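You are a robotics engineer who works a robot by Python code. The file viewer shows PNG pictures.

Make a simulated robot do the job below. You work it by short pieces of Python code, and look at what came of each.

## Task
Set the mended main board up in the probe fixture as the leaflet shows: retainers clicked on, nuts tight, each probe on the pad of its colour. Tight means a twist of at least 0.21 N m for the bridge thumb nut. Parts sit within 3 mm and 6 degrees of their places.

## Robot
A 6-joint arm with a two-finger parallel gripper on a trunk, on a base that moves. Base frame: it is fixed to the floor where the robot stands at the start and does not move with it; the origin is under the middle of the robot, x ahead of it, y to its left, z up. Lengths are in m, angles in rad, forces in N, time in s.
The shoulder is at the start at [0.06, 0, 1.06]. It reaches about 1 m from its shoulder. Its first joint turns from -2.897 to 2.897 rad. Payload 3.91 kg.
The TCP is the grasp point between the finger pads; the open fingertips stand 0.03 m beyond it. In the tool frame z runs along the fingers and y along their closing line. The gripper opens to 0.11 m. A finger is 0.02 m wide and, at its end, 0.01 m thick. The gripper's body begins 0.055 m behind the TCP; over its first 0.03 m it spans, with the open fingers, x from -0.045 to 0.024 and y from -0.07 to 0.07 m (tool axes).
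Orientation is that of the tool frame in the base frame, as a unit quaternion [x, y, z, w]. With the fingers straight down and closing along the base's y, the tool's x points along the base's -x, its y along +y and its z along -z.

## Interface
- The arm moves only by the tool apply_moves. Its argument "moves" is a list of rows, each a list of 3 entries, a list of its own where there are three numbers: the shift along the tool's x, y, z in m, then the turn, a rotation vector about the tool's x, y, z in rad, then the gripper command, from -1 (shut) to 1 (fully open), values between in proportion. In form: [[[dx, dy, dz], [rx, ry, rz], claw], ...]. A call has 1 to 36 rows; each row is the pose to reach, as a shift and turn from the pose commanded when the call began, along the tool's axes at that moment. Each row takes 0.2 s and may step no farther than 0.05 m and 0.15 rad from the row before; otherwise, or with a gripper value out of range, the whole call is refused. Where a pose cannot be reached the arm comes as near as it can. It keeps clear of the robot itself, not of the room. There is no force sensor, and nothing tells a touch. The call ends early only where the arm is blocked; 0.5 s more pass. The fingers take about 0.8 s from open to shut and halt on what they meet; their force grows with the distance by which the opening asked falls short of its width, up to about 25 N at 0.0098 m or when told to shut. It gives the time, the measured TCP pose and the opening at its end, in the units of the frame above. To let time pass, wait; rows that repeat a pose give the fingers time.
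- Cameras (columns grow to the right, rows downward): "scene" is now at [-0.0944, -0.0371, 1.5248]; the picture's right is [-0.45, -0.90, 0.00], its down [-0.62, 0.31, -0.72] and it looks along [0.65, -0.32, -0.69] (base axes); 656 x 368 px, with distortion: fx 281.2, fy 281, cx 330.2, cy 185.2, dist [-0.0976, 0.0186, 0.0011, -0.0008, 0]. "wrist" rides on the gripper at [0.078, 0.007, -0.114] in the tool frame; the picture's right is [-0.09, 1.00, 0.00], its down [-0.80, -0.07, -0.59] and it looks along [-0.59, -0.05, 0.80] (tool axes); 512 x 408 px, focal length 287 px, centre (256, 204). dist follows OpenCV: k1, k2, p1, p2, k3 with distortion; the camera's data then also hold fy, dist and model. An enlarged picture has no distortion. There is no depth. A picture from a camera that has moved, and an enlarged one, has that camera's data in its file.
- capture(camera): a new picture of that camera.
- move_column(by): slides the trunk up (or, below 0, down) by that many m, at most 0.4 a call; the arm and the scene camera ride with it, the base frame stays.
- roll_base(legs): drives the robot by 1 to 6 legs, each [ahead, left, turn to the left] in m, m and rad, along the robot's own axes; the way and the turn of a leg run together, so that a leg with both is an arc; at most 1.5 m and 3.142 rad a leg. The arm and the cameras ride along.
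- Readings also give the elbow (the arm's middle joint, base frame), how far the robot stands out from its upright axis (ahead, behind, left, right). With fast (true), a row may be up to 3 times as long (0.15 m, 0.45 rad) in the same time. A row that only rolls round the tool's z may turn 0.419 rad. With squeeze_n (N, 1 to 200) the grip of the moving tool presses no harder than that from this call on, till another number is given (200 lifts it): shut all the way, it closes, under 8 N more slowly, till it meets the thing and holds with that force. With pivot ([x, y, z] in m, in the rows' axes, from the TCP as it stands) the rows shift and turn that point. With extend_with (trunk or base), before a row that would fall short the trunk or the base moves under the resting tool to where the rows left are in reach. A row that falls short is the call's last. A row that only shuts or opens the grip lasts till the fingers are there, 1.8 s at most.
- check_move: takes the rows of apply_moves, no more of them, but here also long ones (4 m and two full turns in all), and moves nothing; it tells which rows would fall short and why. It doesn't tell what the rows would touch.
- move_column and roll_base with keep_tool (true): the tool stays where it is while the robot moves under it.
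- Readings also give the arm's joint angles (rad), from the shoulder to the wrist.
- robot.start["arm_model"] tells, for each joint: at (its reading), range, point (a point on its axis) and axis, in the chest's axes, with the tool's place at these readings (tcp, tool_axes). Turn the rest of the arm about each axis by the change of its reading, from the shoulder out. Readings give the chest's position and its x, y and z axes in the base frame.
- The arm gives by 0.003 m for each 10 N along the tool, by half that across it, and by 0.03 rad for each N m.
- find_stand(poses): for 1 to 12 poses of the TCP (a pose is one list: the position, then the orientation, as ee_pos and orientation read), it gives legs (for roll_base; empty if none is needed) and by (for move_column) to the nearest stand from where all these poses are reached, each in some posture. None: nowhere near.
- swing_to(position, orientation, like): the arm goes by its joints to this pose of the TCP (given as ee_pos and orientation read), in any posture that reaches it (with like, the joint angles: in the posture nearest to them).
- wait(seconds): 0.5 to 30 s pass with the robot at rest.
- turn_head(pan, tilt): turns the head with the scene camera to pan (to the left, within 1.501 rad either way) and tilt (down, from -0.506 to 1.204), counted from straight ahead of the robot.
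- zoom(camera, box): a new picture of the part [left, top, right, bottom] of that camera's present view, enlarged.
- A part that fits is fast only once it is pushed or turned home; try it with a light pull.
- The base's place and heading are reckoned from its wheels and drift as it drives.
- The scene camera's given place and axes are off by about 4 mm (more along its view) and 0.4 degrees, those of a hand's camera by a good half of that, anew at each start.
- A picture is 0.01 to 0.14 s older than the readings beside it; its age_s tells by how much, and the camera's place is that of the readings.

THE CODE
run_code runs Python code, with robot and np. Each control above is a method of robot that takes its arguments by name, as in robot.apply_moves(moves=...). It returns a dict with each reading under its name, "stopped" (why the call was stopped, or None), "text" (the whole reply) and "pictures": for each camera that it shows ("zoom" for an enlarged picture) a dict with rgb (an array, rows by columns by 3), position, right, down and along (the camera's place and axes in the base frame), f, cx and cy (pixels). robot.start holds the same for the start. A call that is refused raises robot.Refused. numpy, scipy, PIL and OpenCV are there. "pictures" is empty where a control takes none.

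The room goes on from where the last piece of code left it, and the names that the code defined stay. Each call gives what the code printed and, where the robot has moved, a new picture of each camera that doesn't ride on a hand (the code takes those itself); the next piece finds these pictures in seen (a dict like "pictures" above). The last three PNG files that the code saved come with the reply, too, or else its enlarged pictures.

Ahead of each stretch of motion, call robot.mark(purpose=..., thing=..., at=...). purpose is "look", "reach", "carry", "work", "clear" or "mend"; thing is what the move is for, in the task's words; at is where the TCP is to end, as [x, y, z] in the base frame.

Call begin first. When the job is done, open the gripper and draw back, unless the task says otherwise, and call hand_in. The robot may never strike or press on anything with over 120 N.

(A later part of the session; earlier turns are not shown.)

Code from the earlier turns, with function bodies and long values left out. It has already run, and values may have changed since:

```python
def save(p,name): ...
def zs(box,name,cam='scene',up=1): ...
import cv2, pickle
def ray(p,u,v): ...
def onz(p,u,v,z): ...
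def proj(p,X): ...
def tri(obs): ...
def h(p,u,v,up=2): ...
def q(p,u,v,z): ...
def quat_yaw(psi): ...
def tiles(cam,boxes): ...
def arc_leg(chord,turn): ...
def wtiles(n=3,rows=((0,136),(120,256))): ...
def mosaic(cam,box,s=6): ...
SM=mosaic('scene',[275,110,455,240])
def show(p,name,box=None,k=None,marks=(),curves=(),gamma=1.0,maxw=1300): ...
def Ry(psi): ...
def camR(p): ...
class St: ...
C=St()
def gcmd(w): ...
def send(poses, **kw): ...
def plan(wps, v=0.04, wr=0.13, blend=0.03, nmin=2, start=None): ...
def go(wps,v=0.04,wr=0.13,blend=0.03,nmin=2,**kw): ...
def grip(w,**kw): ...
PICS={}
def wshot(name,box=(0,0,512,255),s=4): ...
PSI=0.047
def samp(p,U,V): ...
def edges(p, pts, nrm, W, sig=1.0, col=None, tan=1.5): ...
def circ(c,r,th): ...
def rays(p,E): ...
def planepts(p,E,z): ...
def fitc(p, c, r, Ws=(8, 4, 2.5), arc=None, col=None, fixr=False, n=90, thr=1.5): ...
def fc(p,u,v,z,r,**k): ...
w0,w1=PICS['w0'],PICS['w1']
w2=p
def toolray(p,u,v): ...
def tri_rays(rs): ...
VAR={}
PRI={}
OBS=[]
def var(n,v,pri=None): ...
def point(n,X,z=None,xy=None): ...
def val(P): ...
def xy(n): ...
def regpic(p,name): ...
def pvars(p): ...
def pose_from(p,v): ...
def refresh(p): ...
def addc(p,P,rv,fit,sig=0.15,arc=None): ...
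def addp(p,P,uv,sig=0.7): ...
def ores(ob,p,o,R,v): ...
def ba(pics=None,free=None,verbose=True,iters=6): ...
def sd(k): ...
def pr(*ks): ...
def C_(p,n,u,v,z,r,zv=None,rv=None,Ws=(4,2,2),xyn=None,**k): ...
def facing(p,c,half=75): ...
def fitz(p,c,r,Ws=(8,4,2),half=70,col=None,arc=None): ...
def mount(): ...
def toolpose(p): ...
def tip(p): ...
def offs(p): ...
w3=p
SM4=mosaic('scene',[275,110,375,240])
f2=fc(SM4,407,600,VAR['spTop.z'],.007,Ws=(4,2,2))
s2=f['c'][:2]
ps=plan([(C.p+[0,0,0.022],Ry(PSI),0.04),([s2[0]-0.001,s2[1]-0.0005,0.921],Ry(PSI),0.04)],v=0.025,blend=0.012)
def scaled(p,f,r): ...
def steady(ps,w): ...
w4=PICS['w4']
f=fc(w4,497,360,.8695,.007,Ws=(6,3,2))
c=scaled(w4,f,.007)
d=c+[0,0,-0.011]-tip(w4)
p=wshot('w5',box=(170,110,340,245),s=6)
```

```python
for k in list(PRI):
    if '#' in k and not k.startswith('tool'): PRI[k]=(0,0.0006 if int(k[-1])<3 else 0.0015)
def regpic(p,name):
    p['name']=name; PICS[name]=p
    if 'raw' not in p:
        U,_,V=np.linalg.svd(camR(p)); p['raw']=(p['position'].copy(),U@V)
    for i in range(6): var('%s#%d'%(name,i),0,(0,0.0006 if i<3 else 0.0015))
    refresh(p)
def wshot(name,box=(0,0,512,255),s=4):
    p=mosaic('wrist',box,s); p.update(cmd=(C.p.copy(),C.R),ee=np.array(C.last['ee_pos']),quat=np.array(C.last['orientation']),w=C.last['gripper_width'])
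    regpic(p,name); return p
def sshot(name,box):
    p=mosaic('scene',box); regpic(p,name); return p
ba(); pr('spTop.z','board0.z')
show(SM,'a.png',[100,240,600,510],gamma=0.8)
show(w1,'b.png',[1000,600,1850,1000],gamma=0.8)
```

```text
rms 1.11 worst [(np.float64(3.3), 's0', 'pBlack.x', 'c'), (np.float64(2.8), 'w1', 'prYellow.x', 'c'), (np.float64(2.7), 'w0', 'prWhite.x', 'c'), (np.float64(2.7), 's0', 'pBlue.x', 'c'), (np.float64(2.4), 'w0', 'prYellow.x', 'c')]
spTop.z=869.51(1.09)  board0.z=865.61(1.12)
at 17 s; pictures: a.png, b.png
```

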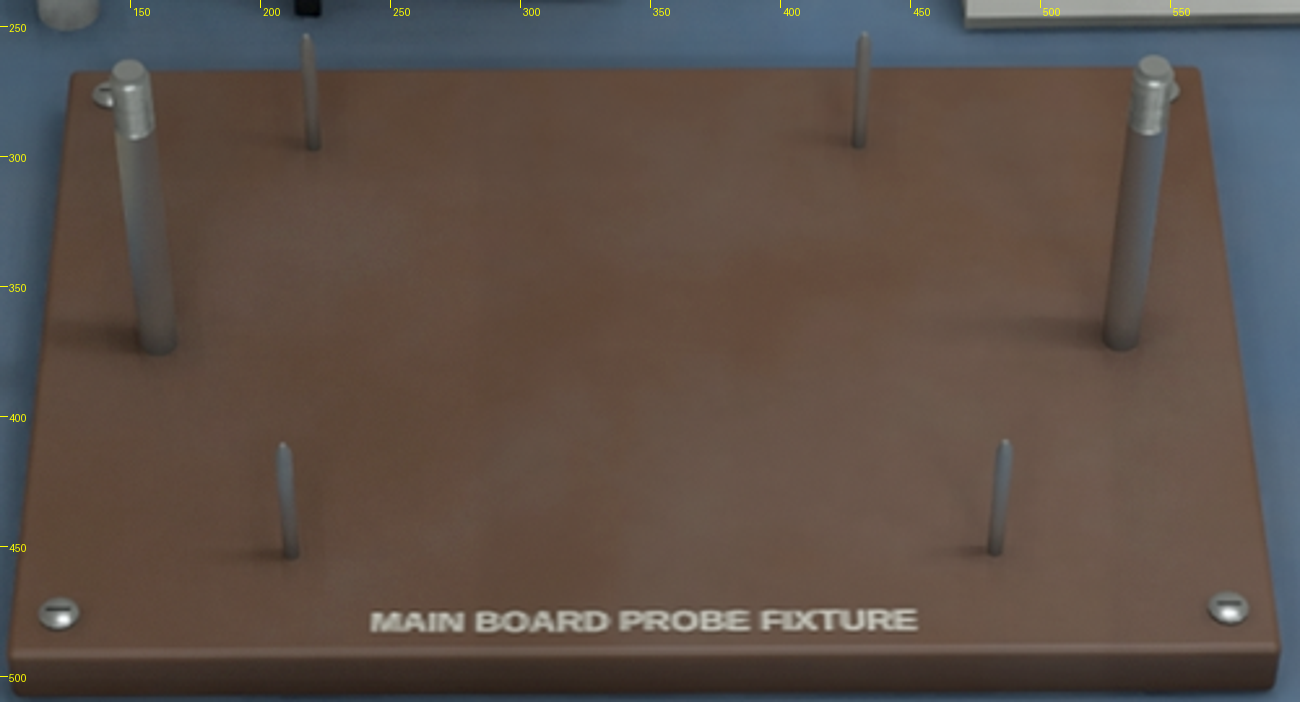

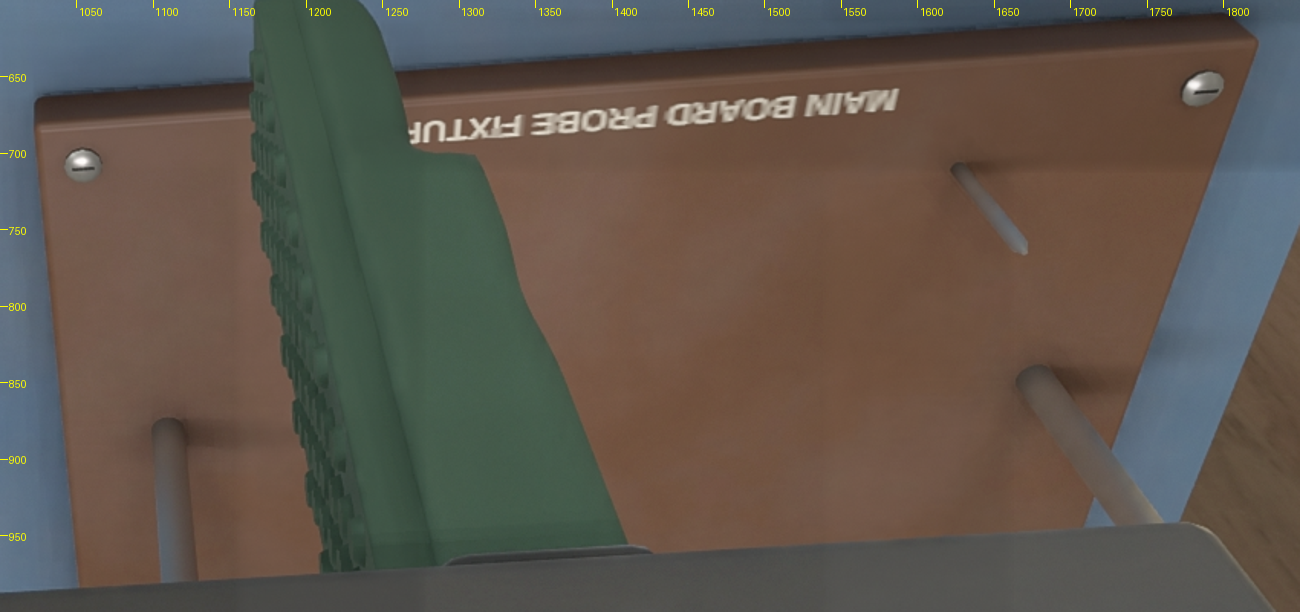

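```python
ZP=.8615
for n,b_,t_ in [('FL',(211.6,452.3),(208.7,410.5)),('FR',(482.7,451),(486.6,409.3)),('BL',(220.4,295.6),(217.6,253.2)),('BR',(430.5,294.7),(432.5,252.5))]:
    X=onz(SM,*b_,ZP)
    addp(SM,point('pin'+n,X,'plate.z'),b_,0.7); addp(SM,point('pin'+n,[*X[:2],ZP+.032],'pinTip.z'),t_,0.7)
addp(w1,point('pinFL',[0,0,0],'plate.z'),(1626.5,710.5),0.8); addp(w1,point('pinFL',[0,0,0],'pinTip.z'),(1670,763.5),0.8)
for n,s_,w_ in [('scFL',(122.3,474),(1788.5,659.5)),('scFR',(572.5,471.7),(1054,709.5))]:
    P=point(n,onz(SM,*s_,ZP+.002),'screw.z'); addp(SM,P,s_,.7); addp(w1,P,w_,.7)
addp(w2,point('scFL',[0,0,0],'screw.z'),(1890,959),2)
for n,s_,t_,w_ in [('postL',(160.3,370.5),(149.2,267),(1676,849)),('postR',(531,369),(543.8,265.5),(1110,883))]:
    X=onz(SM,*s_,ZP); P=point(n,X,'plate.z'); addp(SM,P,s_,.8); addp(w1,P,w_,1.2); addp(SM,point(n,[*X[:2],.94],'postTop.z'),t_,.7)
ba(); pr('plate.z','pinTip.z','postTop.z','screw.z')
for n in ('pinFL','pinFR','pinBL','pinBR','postL','postR'): print(n,xy(n))
w5=PICS['w5']
f=fc(w5,508,421,.8685,.007,Ws=(6,3,2),arc=[(-55,55),(125,235)]); c=scaled(w5,f,.007); o,R=toolpose(w5); held=R.inv().apply(c-o); print('held top in tool',held,f['res'])
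```

```text
rms 0.98 worst [(np.float64(3.3), 's0', 'pBlack.x', 'c'), (np.float64(2.8), 'w1', 'prYellow.x', 'c'), (np.float64(2.7), 'w0', 'prWhite.x', 'c'), (np.float64(2.7), 's0', 'pBlue.x', 'c'), (np.float64(2.4), 'w0', 'prYellow.x', 'c')]
plate.z=864.62(1.21)  pinTip.z=896.06(1.15)  postTop.z=939.26(1.13)  screw.z=866.39(1.22)
pinFL [ 0.5427 -0.2402]
pinFR [ 0.5491 -0.38  ]
pinBL [ 0.6607 -0.2349]
pinBR [ 0.6658 -0.3529]
postL [ 0.6009 -0.2075]
postR [ 0.6096 -0.4072]
held top in tool [-0.0009 -0.      0.0186] 0.1601204074862777
at 17 s; pictures: none, as the robot has not moved
```

```python
PF=xy('pinFR')
robot.mark(purpose='carry',thing='spacer onto front right pin',at=[float(PF[0]),float(PF[1]),0.903])
go([(C.p+[0,0,0.06],Ry(PSI),0),([PF[0]-0.002,PF[1]-0.001,0.957],Ry(PSI),0)],v=0.035)
p=wshot('w6',box=(170,0,512,240),s=6); show(p,'a.png',marks=[proj(p,[*xy(n),VAR[z]]) for n in ('pinFR','pinFL') for z in ('plate.z','pinTip.z')])
show(p,'b.png',[250,450,800,1100],gamma=.8)
```

```text
t 18.6 rows 7 cmd [ 0.5471 -0.381   0.957 ] err mm [ 3.8  1.7 -0.8] mrad [-0.  2.  1.] w 0.0127 chest z 1.0593 stopped None
at 19 s; pictures: scene, a.png, b.png
```

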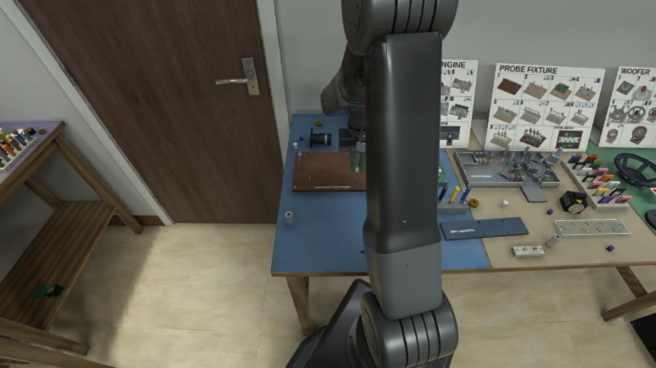

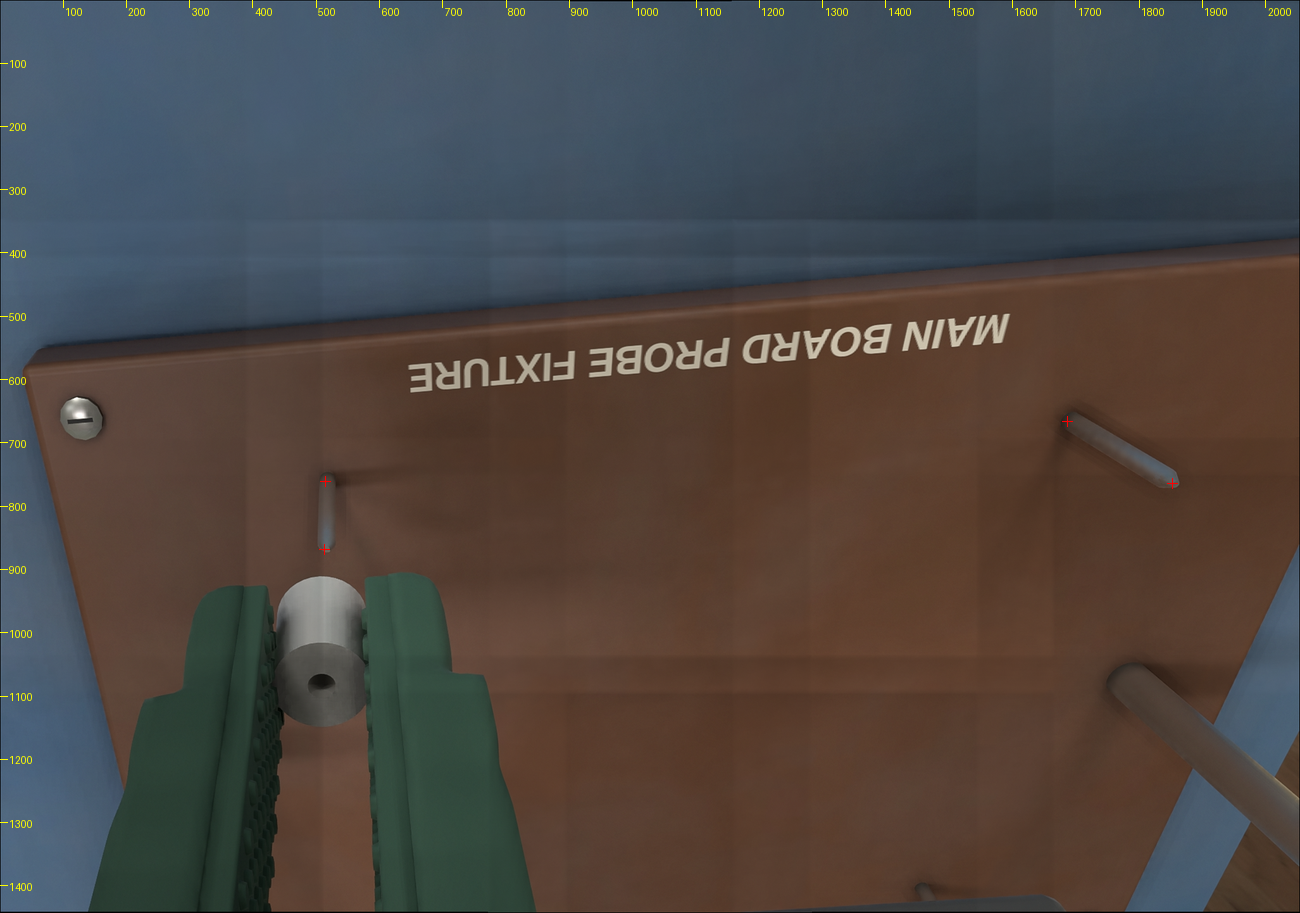

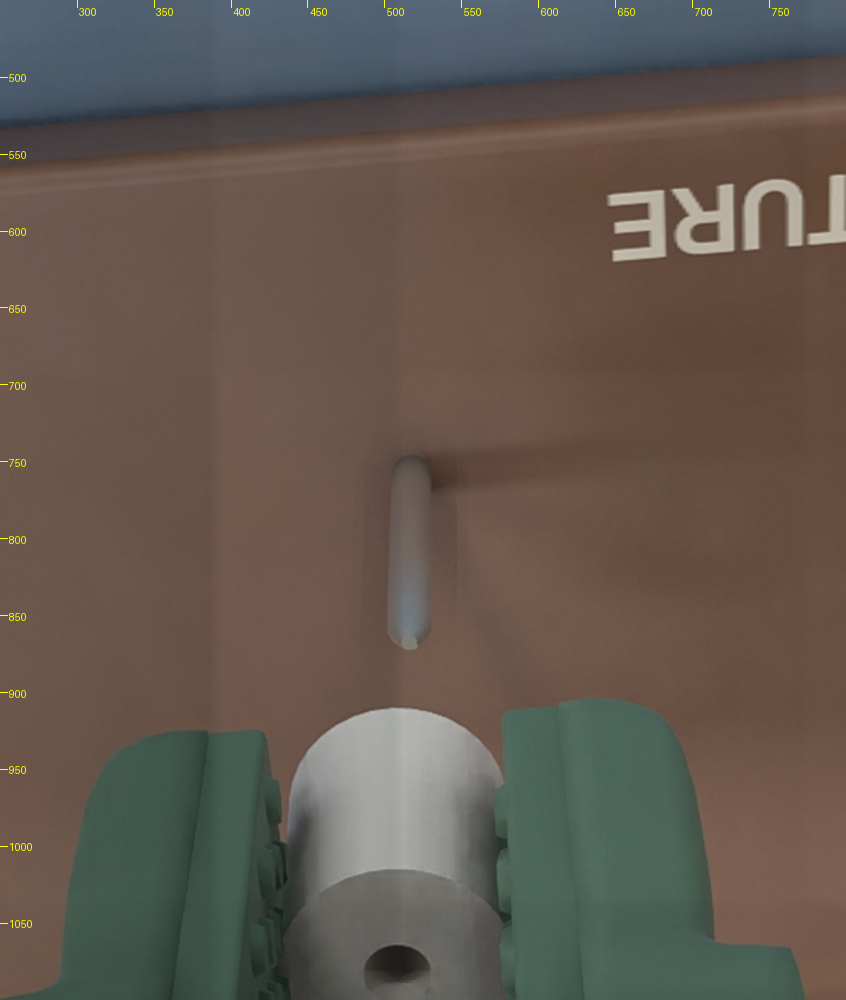

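```python
w6=PICS['w6']
def rect(p,c,half,res):
    gx=np.arange(-half[0],half[0]+1e-9,res); gy=np.arange(-half[1],half[1]+1e-9,res)
    X,Y=np.meshgrid(gx,gy,indexing='ij'); U=proj(p,np.c_[c[0]-X.ravel(),c[1]-Y.ravel(),np.full(X.size,c[2])])
    H,W=p['rgb'].shape[:2]
    if U.min()<1 or U[:,0].max()>W-2 or U[:,1].max()>H-2: return None
    return samp(p,U[:,0],U[:,1]).reshape(*X.shape,3)
TPL={}
def mktpl(n,p,X,zv,half=(0.005,0.008),res=1e-4):
    P=point(n,X,zv); TPL[n]=dict(P=P,pic=p['name'],uv=proj(p,X),half=half,res=res); addp(p,P,proj(p,X),0.3)
def track(p,n,srch=0.003,sig=0.3,minc=0.85,add=True):
    t=TPL[n]; X=val(t['P']); src=PICS[t['pic']]; res=t['res']
    A=rect(src,onz(src,*t['uv'],X[2]),t['half'],res); B=rect(p,X,(t['half'][0]+srch,t['half'][1]+srch),res)
    if B is None or A is None: return None
    pa=np.linalg.norm(X-src['position'])/src['f']/res; pb=np.linalg.norm(X-p['position'])/p['f']/res
    A=cv2.GaussianBlur(A.mean(2),(0,0),np.sqrt(max(pb**2-pa**2,0)*.6+.7)); B=cv2.GaussianBlur(B.mean(2),(0,0),np.sqrt(max(pa**2-pb**2,0)*.6+.7))
    M=cv2.matchTemplate(B,A,cv2.TM_CCOEFF_NORMED); i,j=np.unravel_index(M.argmax(),M.shape)
    if M.max()<minc or i in(0,M.shape[0]-1) or j in (0,M.shape[1]-1): return None
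    di=.5*(M[i-1,j]-M[i+1,j])/(M[i-1,j]-2*M[i,j]+M[i+1,j]); dj=.5*(M[i,j-1]-M[i,j+1])/(M[i,j-1]-2*M[i,j]+M[i,j+1])
    Y=X-np.array([i+di-(M.shape[0]-1)/2,j+dj-(M.shape[1]-1)/2,0])*res
    if add: addp(p,t['P'],proj(p,Y),sig)
    return np.round((Y-X)[:2]*1e3,2),round(float(M.max()),2)
def sil(p,n,rv,z0,z1,Ws=(6,3),sides=(1,-1),sig=0.4,add=True,c=None,thr=0.7):
    c=xy(n) if c is None else np.array(c,float); r=VAR[rv]; zs_=np.linspace(z0,z1,14); out=[]
    u=c-p['position'][:2]; D=np.linalg.norm(u); u=u/D; nn=np.array([-u[1],u[0]])
    for sg in sides:
        e=c-sg*r*nn*np.sqrt(max(1-(r/D)**2,0))-u*r*r/D
        P=proj(p,np.c_[np.tile(e,(14,1)),zs_]); t=(P[-1]-P[0]); t/=np.linalg.norm(t); N=np.tile([t[1],-t[0]],(14,1))
        for W in Ws:
            E,g=edges(p,P,N,W,tan=2.5); m=g>thr
            if m.sum()<6: break
            dd=((E-P)*N).sum(1); med=np.median(dd[m]); P=P+med*N
        else:
            sc=np.median(np.abs(dd[m]-med)); out.append((sg,round(float(sc),2)))
            if add and sc<0.7: OBS.append(dict(t='s',pic=p['name'],v=[n+'.x',n+'.y',rv],uv=P[[6]],sg=sg,sig=max(sig,sc)))
    return out
for i,uv in enumerate([(700,590),(850,577),(1060,561),(1300,543),(1520,523)]): mktpl('txt%d'%i,w6,onz(w6,*uv,VAR['plate.z']),'plate.z')
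addp(w6,point('pinFR',[0,0,0],'pinTip.z'),(516,867.5),0.6)
addp(w6,point('scFR',[0,0,0],'screw.z'),(127,665),1.5)
addp(w6,point('pinFL',[0,0,0],'pinTip.z'),(1857,764),2)
for p in (SM,w1,PICS['s3'],PICS['w4']): print(p['name'],[track(p,'txt%d'%i,srch=0.004) for i in range(5)])
ba()
var('pin.r',.0015); var('post.r',.004)
print(sil(w6,'pinFR','pin.r',.870,.89),sil(w6,'pinFL','pin.r',.868,.89),sil(w6,'postL','post.r',.868,.895))
ba(); pr('pin.r','post.r','plate.z','pinTip.z')
from PIL import Image
def sheet(ims,name,cols=3):
    w=max(i.width for i in ims);h_=max(i.height for i in ims);rows=(len(ims)+cols-1)//cols
    S=Image.new('RGB',(w*min(cols,len(ims)),h_*rows))
    for k,i in enumerate(ims): S.paste(i,((k%cols)*w,(k//cols)*h_))
    S.save(name)
def peek(p,X,half=35,k=6,curves=(),gamma=.8,mark=True):
    u,v=proj(p,X); return show(p,None,[u-half,v-half,u+half,v+half],k=k,marks=[(u,v)] if mark else [],curves=curves,gamma=gamma)
th_=np.linspace(0,2*np.pi,24)
sheet([peek(w6,[*xy(n),VAR[z]],curves=[proj(w6,circ([*xy(n),VAR[z]],r_,th_))]) for n,z,r_ in [('pinFR','plate.z',.0015),('pinFR','pinTip.z',.0005),('scFR','screw.z',0),('pinFL','plate.z',.0015),('pinFL','pinTip.z',.0005),('postL','plate.z',.004)]],'a.png')
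```

```text
s0 [(array([ 0.05, -0.13]), 0.97), (array([ 0.04, -0.1 ]), 0.97), (array([ 0.08, -0.08]), 0.98), (array([ 0.06, -0.06]), 0.97), (array([ 0.11, -0.09]), 0.97)]
w1 [None, (array([ 0.13, -0.33]), 0.97), (array([ 0.12, -0.37]), 0.97), (array([ 0.1 , -0.39]), 0.95), (array([ 0.1 , -0.41]), 0.94)]
s3 [None, None, (array([ 0.51, -0.18]), 0.98), (array([ 0.5 , -0.15]), 0.97), (array([ 0.47, -0.13]), 0.97)]
w4 [(array([-1.42,  0.99]), 0.98), (array([-1.44,  0.82]), 0.97), (array([-1.45,  0.53]), 0.97), None, None]
rms 0.89 worst [(np.float64(3.3), 's0', 'pBlack.x', 'c'), (np.float64(2.8), 'w1', 'prYellow.x', 'c'), (np.float64(2.8), 'w0', 'prWhite.x', 'c'), (np.float64(2.7), 's0', 'pBlue.x', 'c'), (np.float64(2.4), 'w0', 'prYellow.x', 'c')]
[(1, 0.08), (-1, 0.64)] [(1, 0.09), (-1, 0.05)] [(1, 0.21), (-1, 0.17)]
rms 1.05 worst [(np.float64(6.2), 'w6', 'pinFR.x', 's'), (np.float64(3.3), 's0', 'pBlack.x', 'c'), (np.float64(2.8), 'w1', 'prYellow.x', 'c'), (np.float64(2.7), 'w0', 'prWhite.x', 'c'), (np.float64(2.7), 's0', 'pBlue.x', 'c')]
pin.r=1.58(0.03)  post.r=4.00(0.04)  plate.z=863.57(0.91)  pinTip.z=895.17(0.90)
at 19 s; pictures: a.png
```

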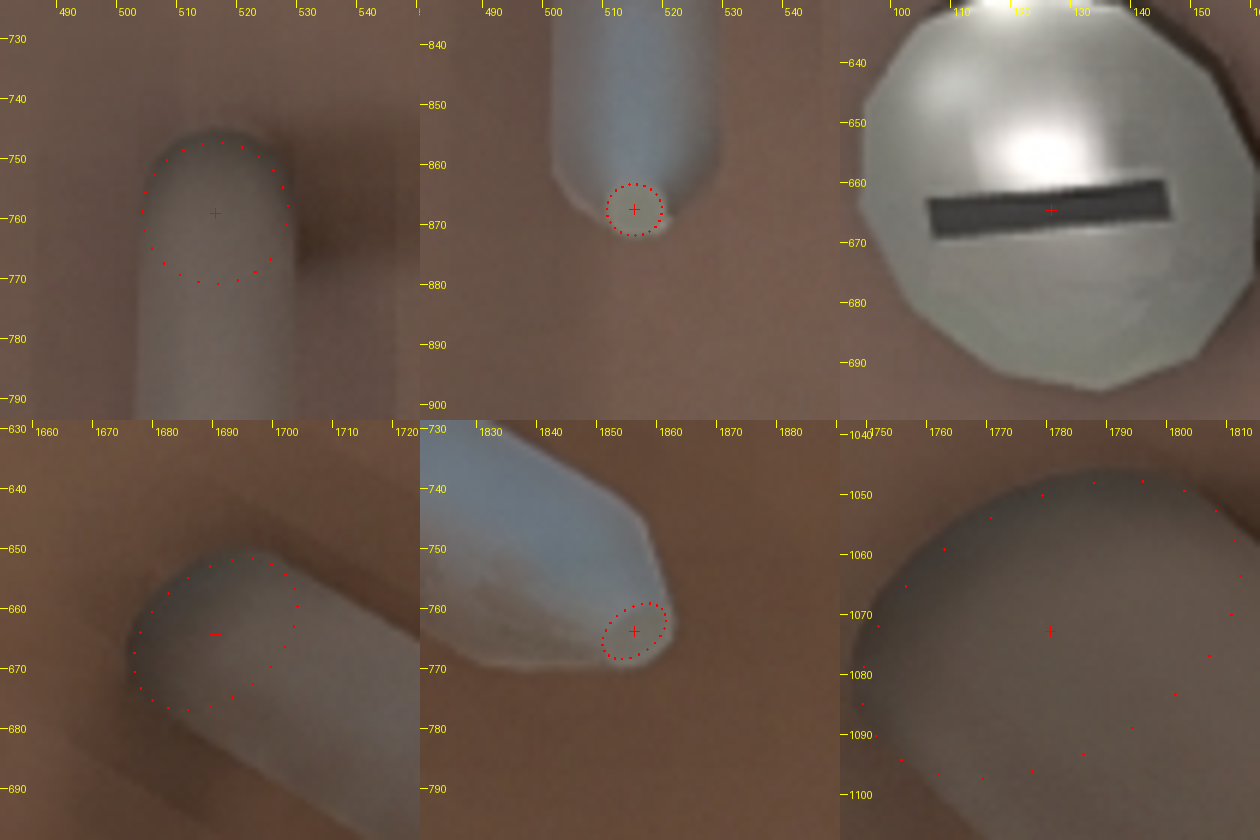

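```python
OBS[:]=[o for o in OBS if not (o['t']=='s' and o['v'][0]=='pinFR.x' and o['sg']==-1)]
var('txt.z',VAR['plate.z'])
for o in OBS:
    if o['v'][0].startswith('txt'): o['v'][2]='txt.z'
for t in TPL.values(): t['P']=t['P'][:2]+('txt.z',)
def basearc(p,n,rv,zv='plate.z',half=50,sig=0.5,Ws=(4,2.5)):
    f=fitz(p,[*xy(n),VAR[zv]],VAR[rv],Ws=Ws,half=half)
    if f['res']<0.6:
        a=np.radians(np.mean(f['arc'][0])); OBS.append(dict(t='c',pic=p['name'],v=[n+'.x',n+'.y',zv,rv],uv=proj(p,circ(f['c'],f['r'],np.array([a]))).reshape(1,2),sig=sig))
    return n,round((f['c'][2]-VAR[zv])*1e3,2),round(f['res'],2)
print(basearc(w6,'pinFR','pin.r'),basearc(w6,'pinFL','pin.r'),basearc(w6,'postL','post.r'))
print(basearc(w1,'pinFL','pin.r',Ws=(2.5,2)),basearc(w1,'postR','post.r',Ws=(3,2)),basearc(w1,'postL','post.r',Ws=(3,2)),sil(w1,'postL','post.r',.868,.895,Ws=(3,2)),sil(w1,'postR','post.r',.868,.895,Ws=(3,2)),sil(w1,'pinFL','pin.r',.868,.89,Ws=(2.5,2)))
ba(); pr('pin.r','post.r','plate.z','txt.z','pinTip.z','spTop.z','sp.r'); pr(*['wm%d'%i for i in range(6)])
def heldcyl(p,r,hgt,top_tool,arcs=((-55,55),(125,235)),Ws=(8,4,2),col=None):
    # held upright cylinder: top rim gives the place (size gives depth), lower rim gives the lean
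    o,R=toolpose(p); c0=o+R.apply(top_tool); a0=np.degrees(np.arctan2(*R.apply([1,0,0])[1::-1]))
    f=fitc(p,c0,r,Ws=Ws,arc=[(a+a0,b+a0) for a,b in arcs],col=col); c=scaled(p,f,r)
    fb=fitc(p,c-[0,0,hgt],r,Ws=(6,3,2),arc=[(a0-65,a0+65)],fixr=True)
    print('top tool',np.round(R.inv().apply(c-o)*1e3,2),'res',round(f['res'],2),round(fb['res'],2),'bottom-top mm',np.round((fb['c']-c)*1e3,2))
    return c,fb['c'],[f['E'],fb['E']]
top,bot,E=heldcyl(w6,.007,.02,held)
print('pin-bottom',(np.r_[xy('pinFR'),VAR['pinTip.z']]-bot)*1e3,offs(w6))
peek(w6,top-[0,0,.008],150,3,E,mark=False).save('a.png')
```

```text
('pinFR', np.float64(-0.62), 0.12) ('pinFL', np.float64(-0.27), 0.09) ('postL', np.float64(-0.57), 0.1)
('pinFL', np.float64(-0.36), 0.07) ('postR', np.float64(-0.73), 0.11) ('postL', np.float64(-0.73), 0.05) [(1, 0.13), (-1, 0.13)] [(1, 0.13), (-1, 0.07)] [(1, 0.5), (-1, 0.09)]
rms 0.86 worst [(np.float64(3.3), 's0', 'pBlack.x', 'c'), (np.float64(2.8), 'w1', 'prYellow.x', 'c'), (np.float64(2.8), 'w0', 'prWhite.x', 'c'), (np.float64(2.7), 's0', 'pBlue.x', 'c'), (np.float64(2.4), 'w0', 'prYellow.x', 'c')]
pin.r=1.62(0.03)  post.r=4.00(0.03)  plate.z=863.54(0.94)  txt.z=863.48(0.91)  pinTip.z=895.38(0.90)  spTop.z=868.84(0.90)  sp.r=7.03(0.01)
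wm0=1.49(0.29)  wm1=-2.45(0.30)  wm2=-0.61(0.68)  wm3=-0.16(1.16)  wm4=-2.11(1.25)  wm5=-2.52(1.38)
top tool [-1.07 -0.04 18.76] res 0.12 0.1 bottom-top mm [ -0.31  -0.07 -20.  ]
pin-bottom [ -1.8141   0.6952 -20.997 ] (array([ 0.0033,  0.0008, -0.0019]), array([-0.0014,  0.0032,  0.0007]))
at 19 s; pictures: a.png
```

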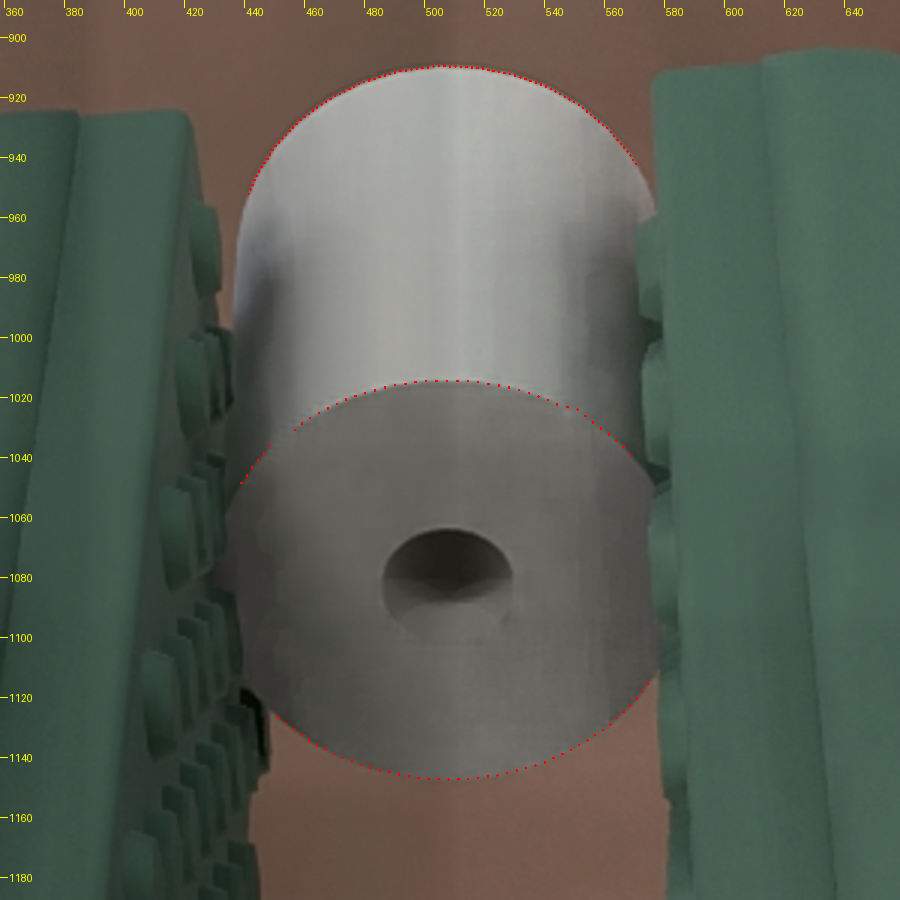

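```python
ims=[]
for p,uv,hf in [(w1,(1199,314),30),(w2,(1027,531),45),(w4,(497,360),48),(w5,(508,421),78),(w6,(508,1081),78),(w2,(113,411),55)]:
    ims.append(show(p,None,[uv[0]-hf,uv[1]-hf,uv[0]+hf,uv[1]+hf],k=210/hf,gamma=.7))
    fo=fc(p,*uv,.8688 if p is not w6 else .936,.007,Ws=(5,3,2),arc=[(-55,55),(125,235)]); fi=fitc(p,fo['c'],.002,Ws=(3,2,2),thr=0.7)
    print(p['name'],'bore dia',2*fi['r']/fo['r']*7,fi['res'],(fi['c']-fo['c'])*1e3)
sheet(ims,'a.png')
```

```text
w1 bore dia 3.845524487120284 0.02227177320647844 [-0.0202 -0.024   0.    ]
w2 bore dia 3.90366463110952 0.05096622221531429 [0.0032 0.0031 0.    ]
w4 bore dia 3.895500222822219 0.04754979274420776 [-0.011   0.0029  0.    ]
w5 bore dia 3.95707011320373 0.08710471202901315 [0.0001 0.0006 0.    ]
w6 bore dia 3.9644153123761594 0.09626254197775223 [ 0.0137 -0.0067  0.    ]
w2 bore dia 3.848391865473883 0.035558154700431284 [-0.0012  0.0021  0.    ]
at 19 s; pictures: a.png
```

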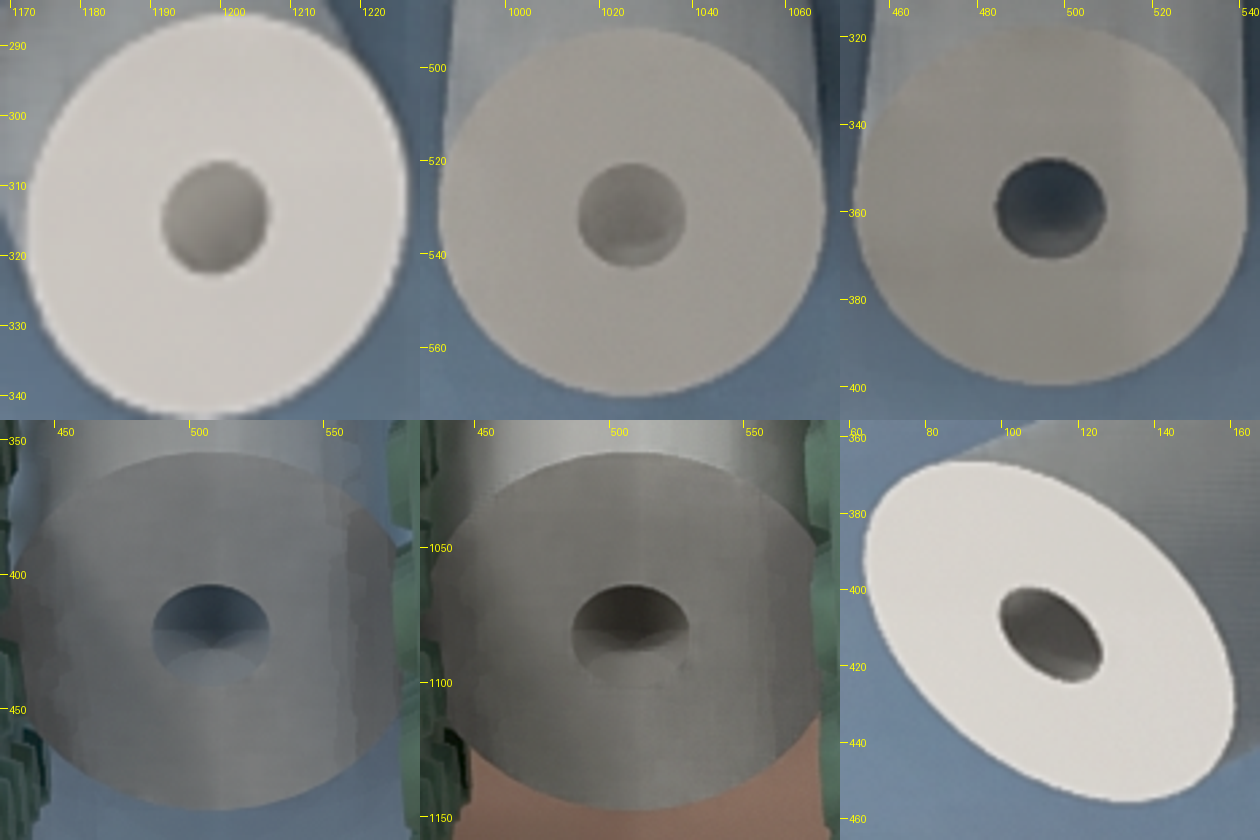

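```python
HT=toolpose(w6)[1].inv().apply(top-toolpose(w6)[0])
d=np.r_[xy('pinFR'),VAR['pinTip.z']+0.003]-bot-[0.0001,0,0]
go([(C.p+d,Ry(PSI),0)],v=0.012)
def loc(p,extra=None):
    ba(pics=[p['name']],free=lambda k:k.startswith(p['name']+'#'),verbose=True,iters=4)
p=wshot('w7',box=(170,85,512,240),s=6); w7=p
print([track(p,'txt%d'%i) for i in range(5)]); loc(p)
print(basearc(p,'pinFR','pin.r'),basearc(p,'pinFL','pin.r'),basearc(p,'postL','post.r'),sil(p,'pinFL','pin.r',.868,.89),sil(p,'postL','post.r',.868,.885),sil(p,'pinFR','pin.r',.866,.875))
loc(p)
top,bot,E=heldcyl(p,.007,.02,HT)
print('pin-bottom',(np.r_[xy('pinFR'),VAR['pinTip.z']]-bot)*1e3,offs(p))
peek(p,top-[0,0,.02],200,2.4,E,mark=False).save('a.png')
```

```text
t 19.4 rows 3 cmd [ 0.5452 -0.3803  0.939 ] err mm [ 3.3  1.2 -1.4] mrad [-0.  2.  1.] w 0.0127 chest z 1.0593 stopped None
[(array([-0.45,  0.4 ]), 0.99), (array([-0.46,  0.34]), 0.99), (array([-0.45,  0.24]), 0.99), (array([-0.46,  0.11]), 0.99), (array([-0.46, -0.01]), 1.0)]
rms 0.18 worst [(np.float64(0.3), 'w7', 'txt2.x', 'p'), (np.float64(0.2), 'w7', 'txt4.x', 'p'), (np.float64(0.1), 'w7', 'txt0.x', 'p'), (np.float64(0.1), 'w7', 'txt1.x', 'p'), (np.float64(0.1), 'w7', 'txt3.x', 'p')]
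('pinFR', np.float64(-0.13), 0.07) ('pinFL', np.float64(-0.04), 0.11) ('postL', np.float64(-0.11), 0.05) [(1, 0.06), (-1, 0.09)] [(1, 0.17), (-1, 0.04)] [(1, 0.02), (-1, 0.02)]
rms 0.47 worst [(np.float64(1.2), 'w7', 'pinFR.x', 's'), (np.float64(0.8), 'w7', 'pinFR.x', 'c'), (np.float64(0.7), 'w7', 'pinFR.x', 's'), (np.float64(0.4), 'w7', 'txt2.x', 'p'), (np.float64(0.4), 'w7', 'postL.x', 'c')]
top tool [-1.01 -0.04 18.67] res 0.11 0.09 bottom-top mm [ -0.3   -0.07 -20.  ]
pin-bottom [ 0.7767  0.7539 -3.4144] (array([ 0.0027,  0.0001, -0.0015]), array([-0.0015,  0.0028,  0.0005]))
at 19 s; pictures: scene, a.png
```

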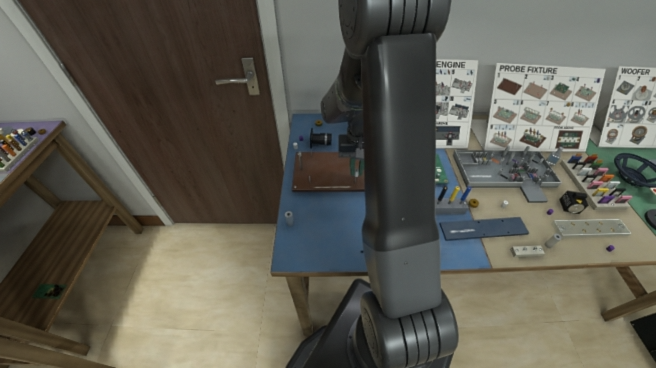

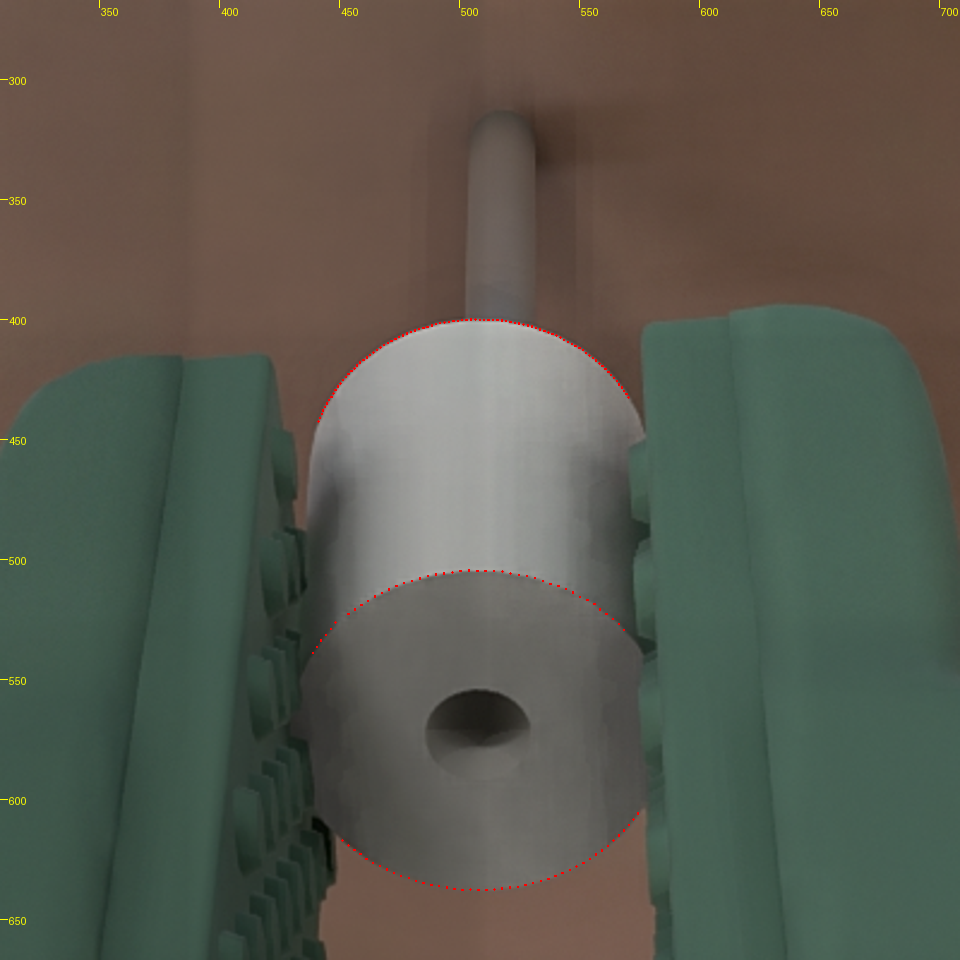

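```python
p0=C.p+[0.0006,0.0009,0]
send([(p0+[0,0,-dz],Ry(PSI),0) for dz in (0.0005,0.002,0.004,0.007,0.011,0.015)])
p=wshot('w8',box=(170,100,340,240),s=6)
print([track(p,'txt%d'%i) for i in range(5)],basearc(p,'pinFR','pin.r')); loc(p)
top,bot,E=heldcyl(p,.007,.02,HT)
print('pin-bottom',(np.r_[xy('pinFR'),VAR['pinTip.z']]-bot)*1e3,offs(p))
peek(p,top-[0,0,.02],200,2.4,E,mark=False).save('a.png')
```

```text
t 21.1 rows 6 cmd [ 0.5458 -0.3794  0.924 ] err mm [2.5 0.5 0.1] mrad [-4. -0. -1.] w 0.0124 chest z 1.0587 stopped None
[(array([-0.11,  0.73]), 0.99), None, None, None, None] ('pinFR', np.float64(-0.38), 0.34)
rms 1.0 worst [(np.float64(1.3), 'w8', 'pinFR.x', 'c'), (np.float64(0.5), 'w8', 'txt0.x', 'p')]
top tool [-0.94 -0.03 18.34] res 0.1 0.07 bottom-top mm [ -0.18  -0.08 -20.  ]
pin-bottom [-0.216  -0.2943 10.6962] (array([ 0.0031,  0.0002, -0.001 ]), array([-0.0035, -0.0024,  0.0021]))
at 21 s; pictures: scene, a.png
```

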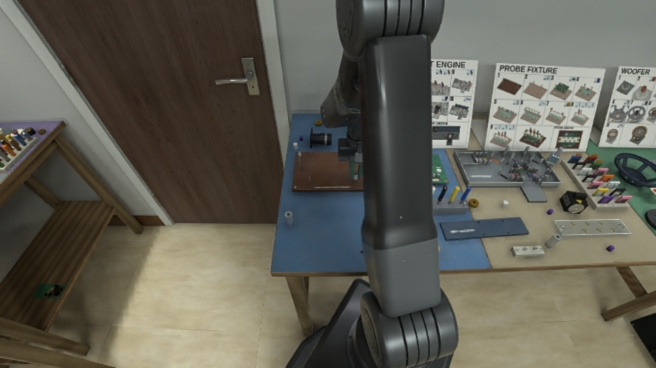

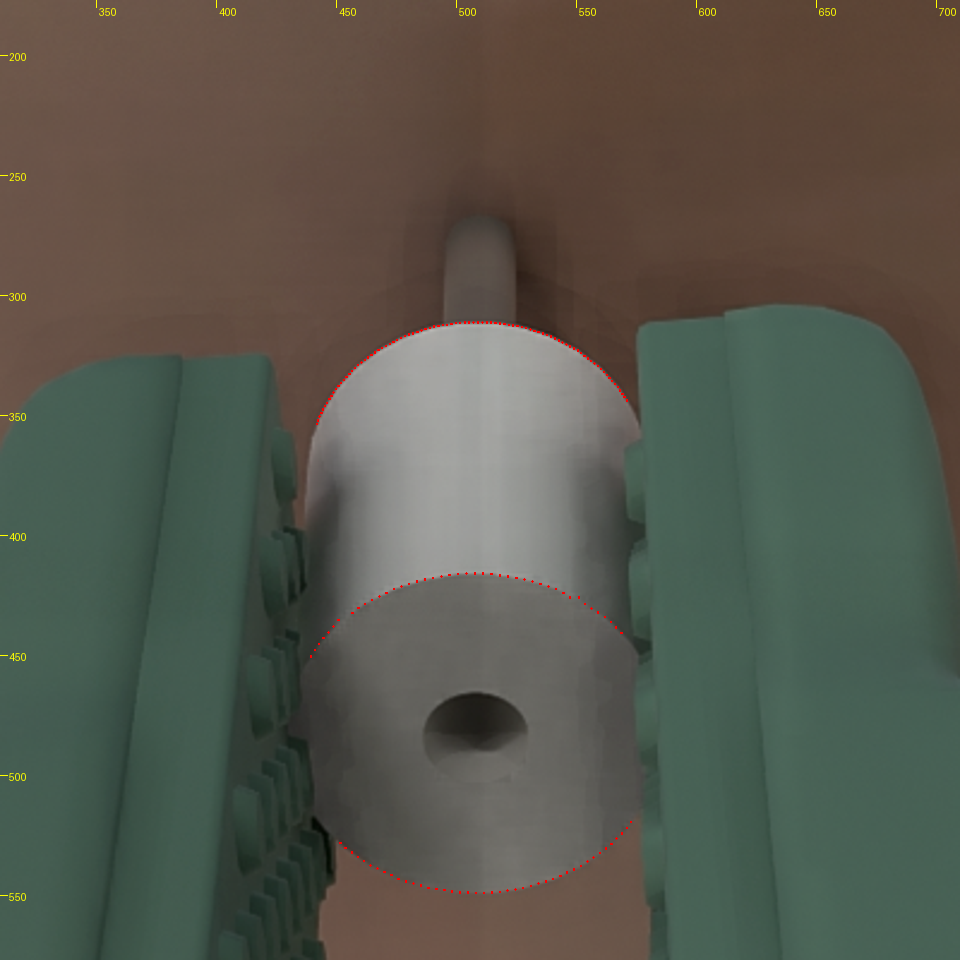

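```python
go([(C.p+[-0.0002,-0.0002,-0.0208],Ry(PSI),0)],v=0.009)
grip(0.04)
p=wshot('w9',box=(170,110,340,245),s=4); show(p,'a.png',k=1)
f=fitc(p,[*xy('pinFR'),VAR['plate.z']+.02],.007,Ws=(10,4,2),arc=[(-55,55),(125,235)]); print('seated top vs pin (raw pose)',(scaled(p,f,.007)-[*xy('pinFR'),VAR['plate.z']+.02])*1e3)
TZ=VAR['spTop.z']-0.02
s3=xy('sp3')
robot.mark(purpose='reach',thing='spacer',at=[float(s3[0]),float(s3[1]),0.888])
go([(C.p+[0,0,0.055],Ry(PSI),.04),([0.42,-0.43,0.96],Ry(PSI),.04),([s3[0],s3[1],0.945],Ry(PSI),.04),([s3[0],s3[1],0.922],Ry(PSI),.04)],v=0.04)
p=wshot('w10',box=(128,60,384,255),s=4); show(p,'b.png',k=1,marks=[proj(p,[*s3,VAR['spTop.z']])])
f=fitc(p,[*s3,VAR['spTop.z']],.007,Ws=(20,8,3,2)); c=scaled(p,f,.007); print(c,f['res'],(c-tip(p))*1e3,offs(p))
```

```text
t 22.3 rows 4 cmd [ 0.5456 -0.3796  0.9032] err mm [ 2.5 -0.3 -0.3] mrad [ 0. -4.  3.] w 0.0124 chest z 1.0587 stopped None
t 23.2 rows 1 cmd [ 0.5456 -0.3796  0.9032] err mm [ 2.1  0.1 -0.7] mrad [ 0. -2.  3.] w 0.0403 chest z 1.0587 stopped None
seated top vs pin (raw pose) [ 0.1536  0.147  -0.2924]
t 25.8 rows 10 cmd [ 0.3901 -0.5298  0.922 ] err mm [ 0.4  0.5 -0.9] mrad [ 0. -2.  3.] w 0.0403 chest z 1.0597 stopped None
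[ 0.3898 -0.5299  0.8694] 0.05842593922369214 [ -0.2479   0.8526 -21.946 ] (array([-0.    , -0.001 , -0.0006]), array([-0.0019, -0.0023,  0.0018]))
at 26 s; pictures: scene, a.png, b.png
```

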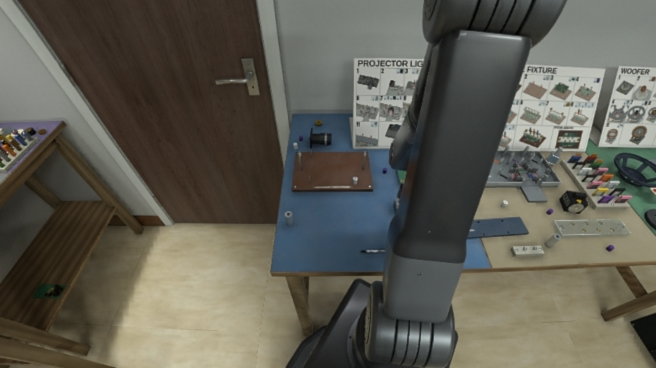

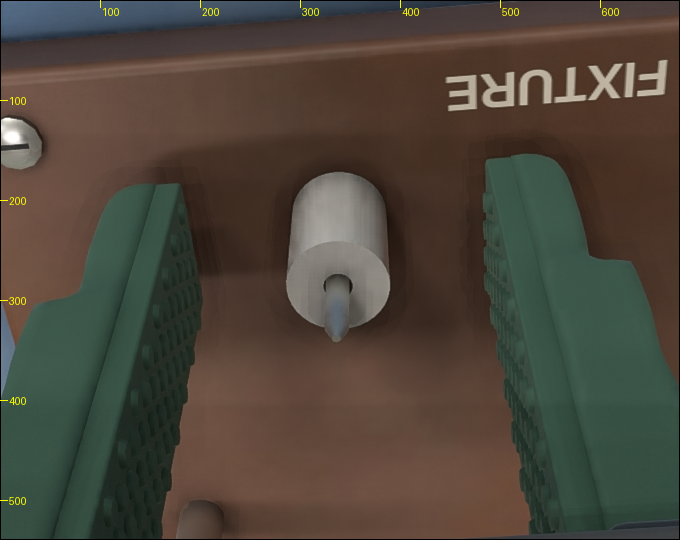

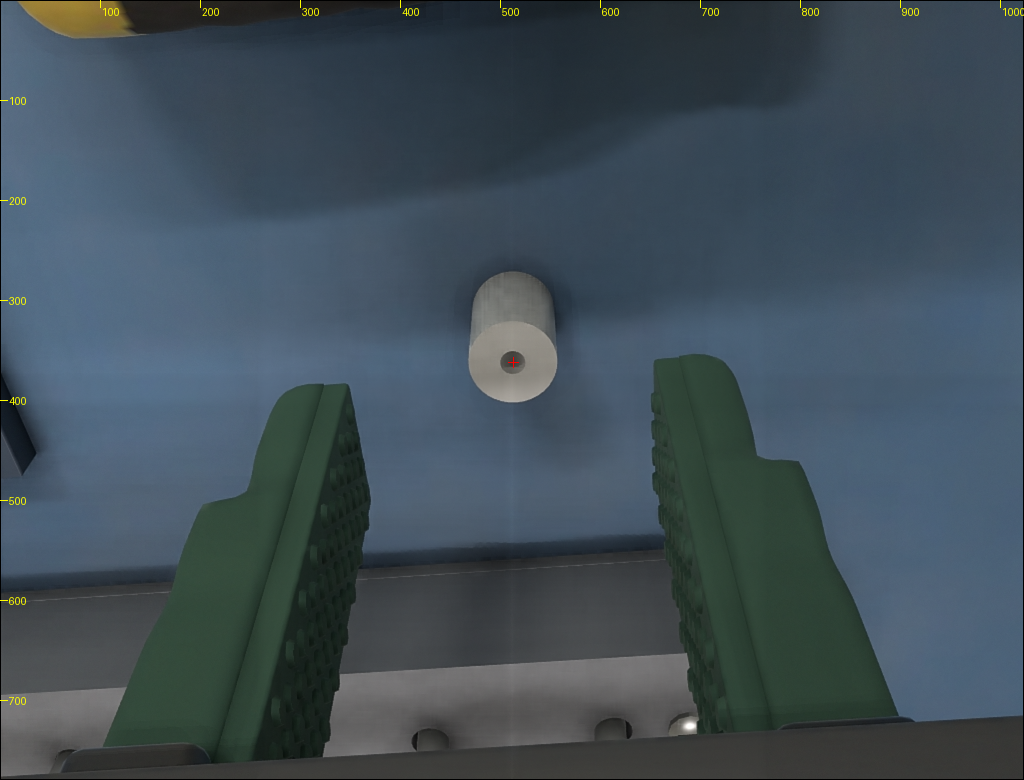

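```python
def down_grip(p,c,depth,w,sq=15,v=0.013):
    d=np.array(c)+[0,0,-depth]-tip(p)
    send(steady(plan([(C.p+d,C.R,w)],v=v),w)); return grip(0.0,squeeze_n=sq)
def above(target,h_tool,off=(0.0025,0.0005,-0.001),R=None):
    # command that puts the held point h_tool (tool frame) at target
    R=R or Ry(PSI); return np.array(target)-R.apply(h_tool)-off
down_grip(PICS['w10'],c,0.011,0.04)
PF=xy('pinFL')
robot.mark(purpose='carry',thing='spacer onto front left pin',at=[float(PF[0]),float(PF[1]),0.903])
t=above([*PF,VAR['pinTip.z']+0.007],[0,0,0.039],off=(0.003,0.001,-0.001))
go([(C.p+[0,0,0.06],Ry(PSI),0),([0.41,-0.43,0.96],Ry(PSI),0),(t+[0,0,0.018],Ry(PSI),0),(t,Ry(PSI),0)],v=0.04)
p=wshot('w11',box=(0,85,420,240),s=6)
print([track(p,'txt%d'%i,srch=.004) for i in range(5)]); loc(p)
print(basearc(p,'pinFL','pin.r'),basearc(p,'postL','post.r'),sil(p,'pinFL','pin.r',.866,.877),sil(p,'postL','post.r',.868,.885))
loc(p)
top,bot,E=heldcyl(p,.007,.02,[0,0,.019],Ws=(15,6,3,2))
print('pin-bottom',(np.r_[PF,VAR['pinTip.z']]-bot)*1e3,offs(p))
show(p,'a.png',curves=E)
```

```text
t 26.9 rows 4 cmd [ 0.3898 -0.529   0.8891] err mm [0.5 2.2 0.5] mrad [ 0. -2.  1.] w 0.0403 chest z 1.0597 stopped None
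t 28.7 rows 1 cmd [ 0.3898 -0.529   0.8891] err mm [1.3 1.2 0.5] mrad [-2. -0.  3.] w 0.0129 chest z 1.0597 stopped None
t 31.5 rows 12 cmd [ 0.5401 -0.2406  0.9424] err mm [ 1.8 -0.2 -0.2] mrad [-2.  2.  3.] w 0.0129 chest z 1.0605 stopped None
[(array([0.35, 0.58]), 0.99), (array([0.35, 0.58]), 0.99), (array([0.35, 0.56]), 0.99), (array([0.34, 0.52]), 0.99), (array([0.34, 0.47]), 0.99)]
rms 0.24 worst [(np.float64(0.3), 'w11', 'txt2.x', 'p'), (np.float64(0.3), 'w11', 'txt4.x', 'p'), (np.float64(0.2), 'w11', 'txt0.x', 'p'), (np.float64(0.2), 'w11', 'txt3.x', 'p'), (np.float64(0.0), 'w11', 'txt1.x', 'p')]
('pinFL', np.float64(-0.0), 0.08) ('postL', np.float64(-0.32), 0.52) [(1, 0.03), (-1, 0.2)] [(-1, 0.12)]
rms 0.87 worst [(np.float64(2.0), 'w11', 'pinFL.x', 's'), (np.float64(1.4), 'w11', 'pinFL.x', 's'), (np.float64(1.0), 'w11', 'postL.x', 'c'), (np.float64(0.6), 'w11', 'pinFL.x', 'c'), (np.float64(0.4), 'w11', 'txt4.x', 'p')]
top tool [-0.02 -0.04 19.45] res 0.1 0.06 bottom-top mm [ -0.1  -0.  -20. ]
pin-bottom [ 1.1142  1.1371 -7.5996] (array([ 0.0019, -0.0001,  0.0001]), array([-0.0027,  0.0007,  0.0006]))
at 32 s; pictures: scene, a.png
```

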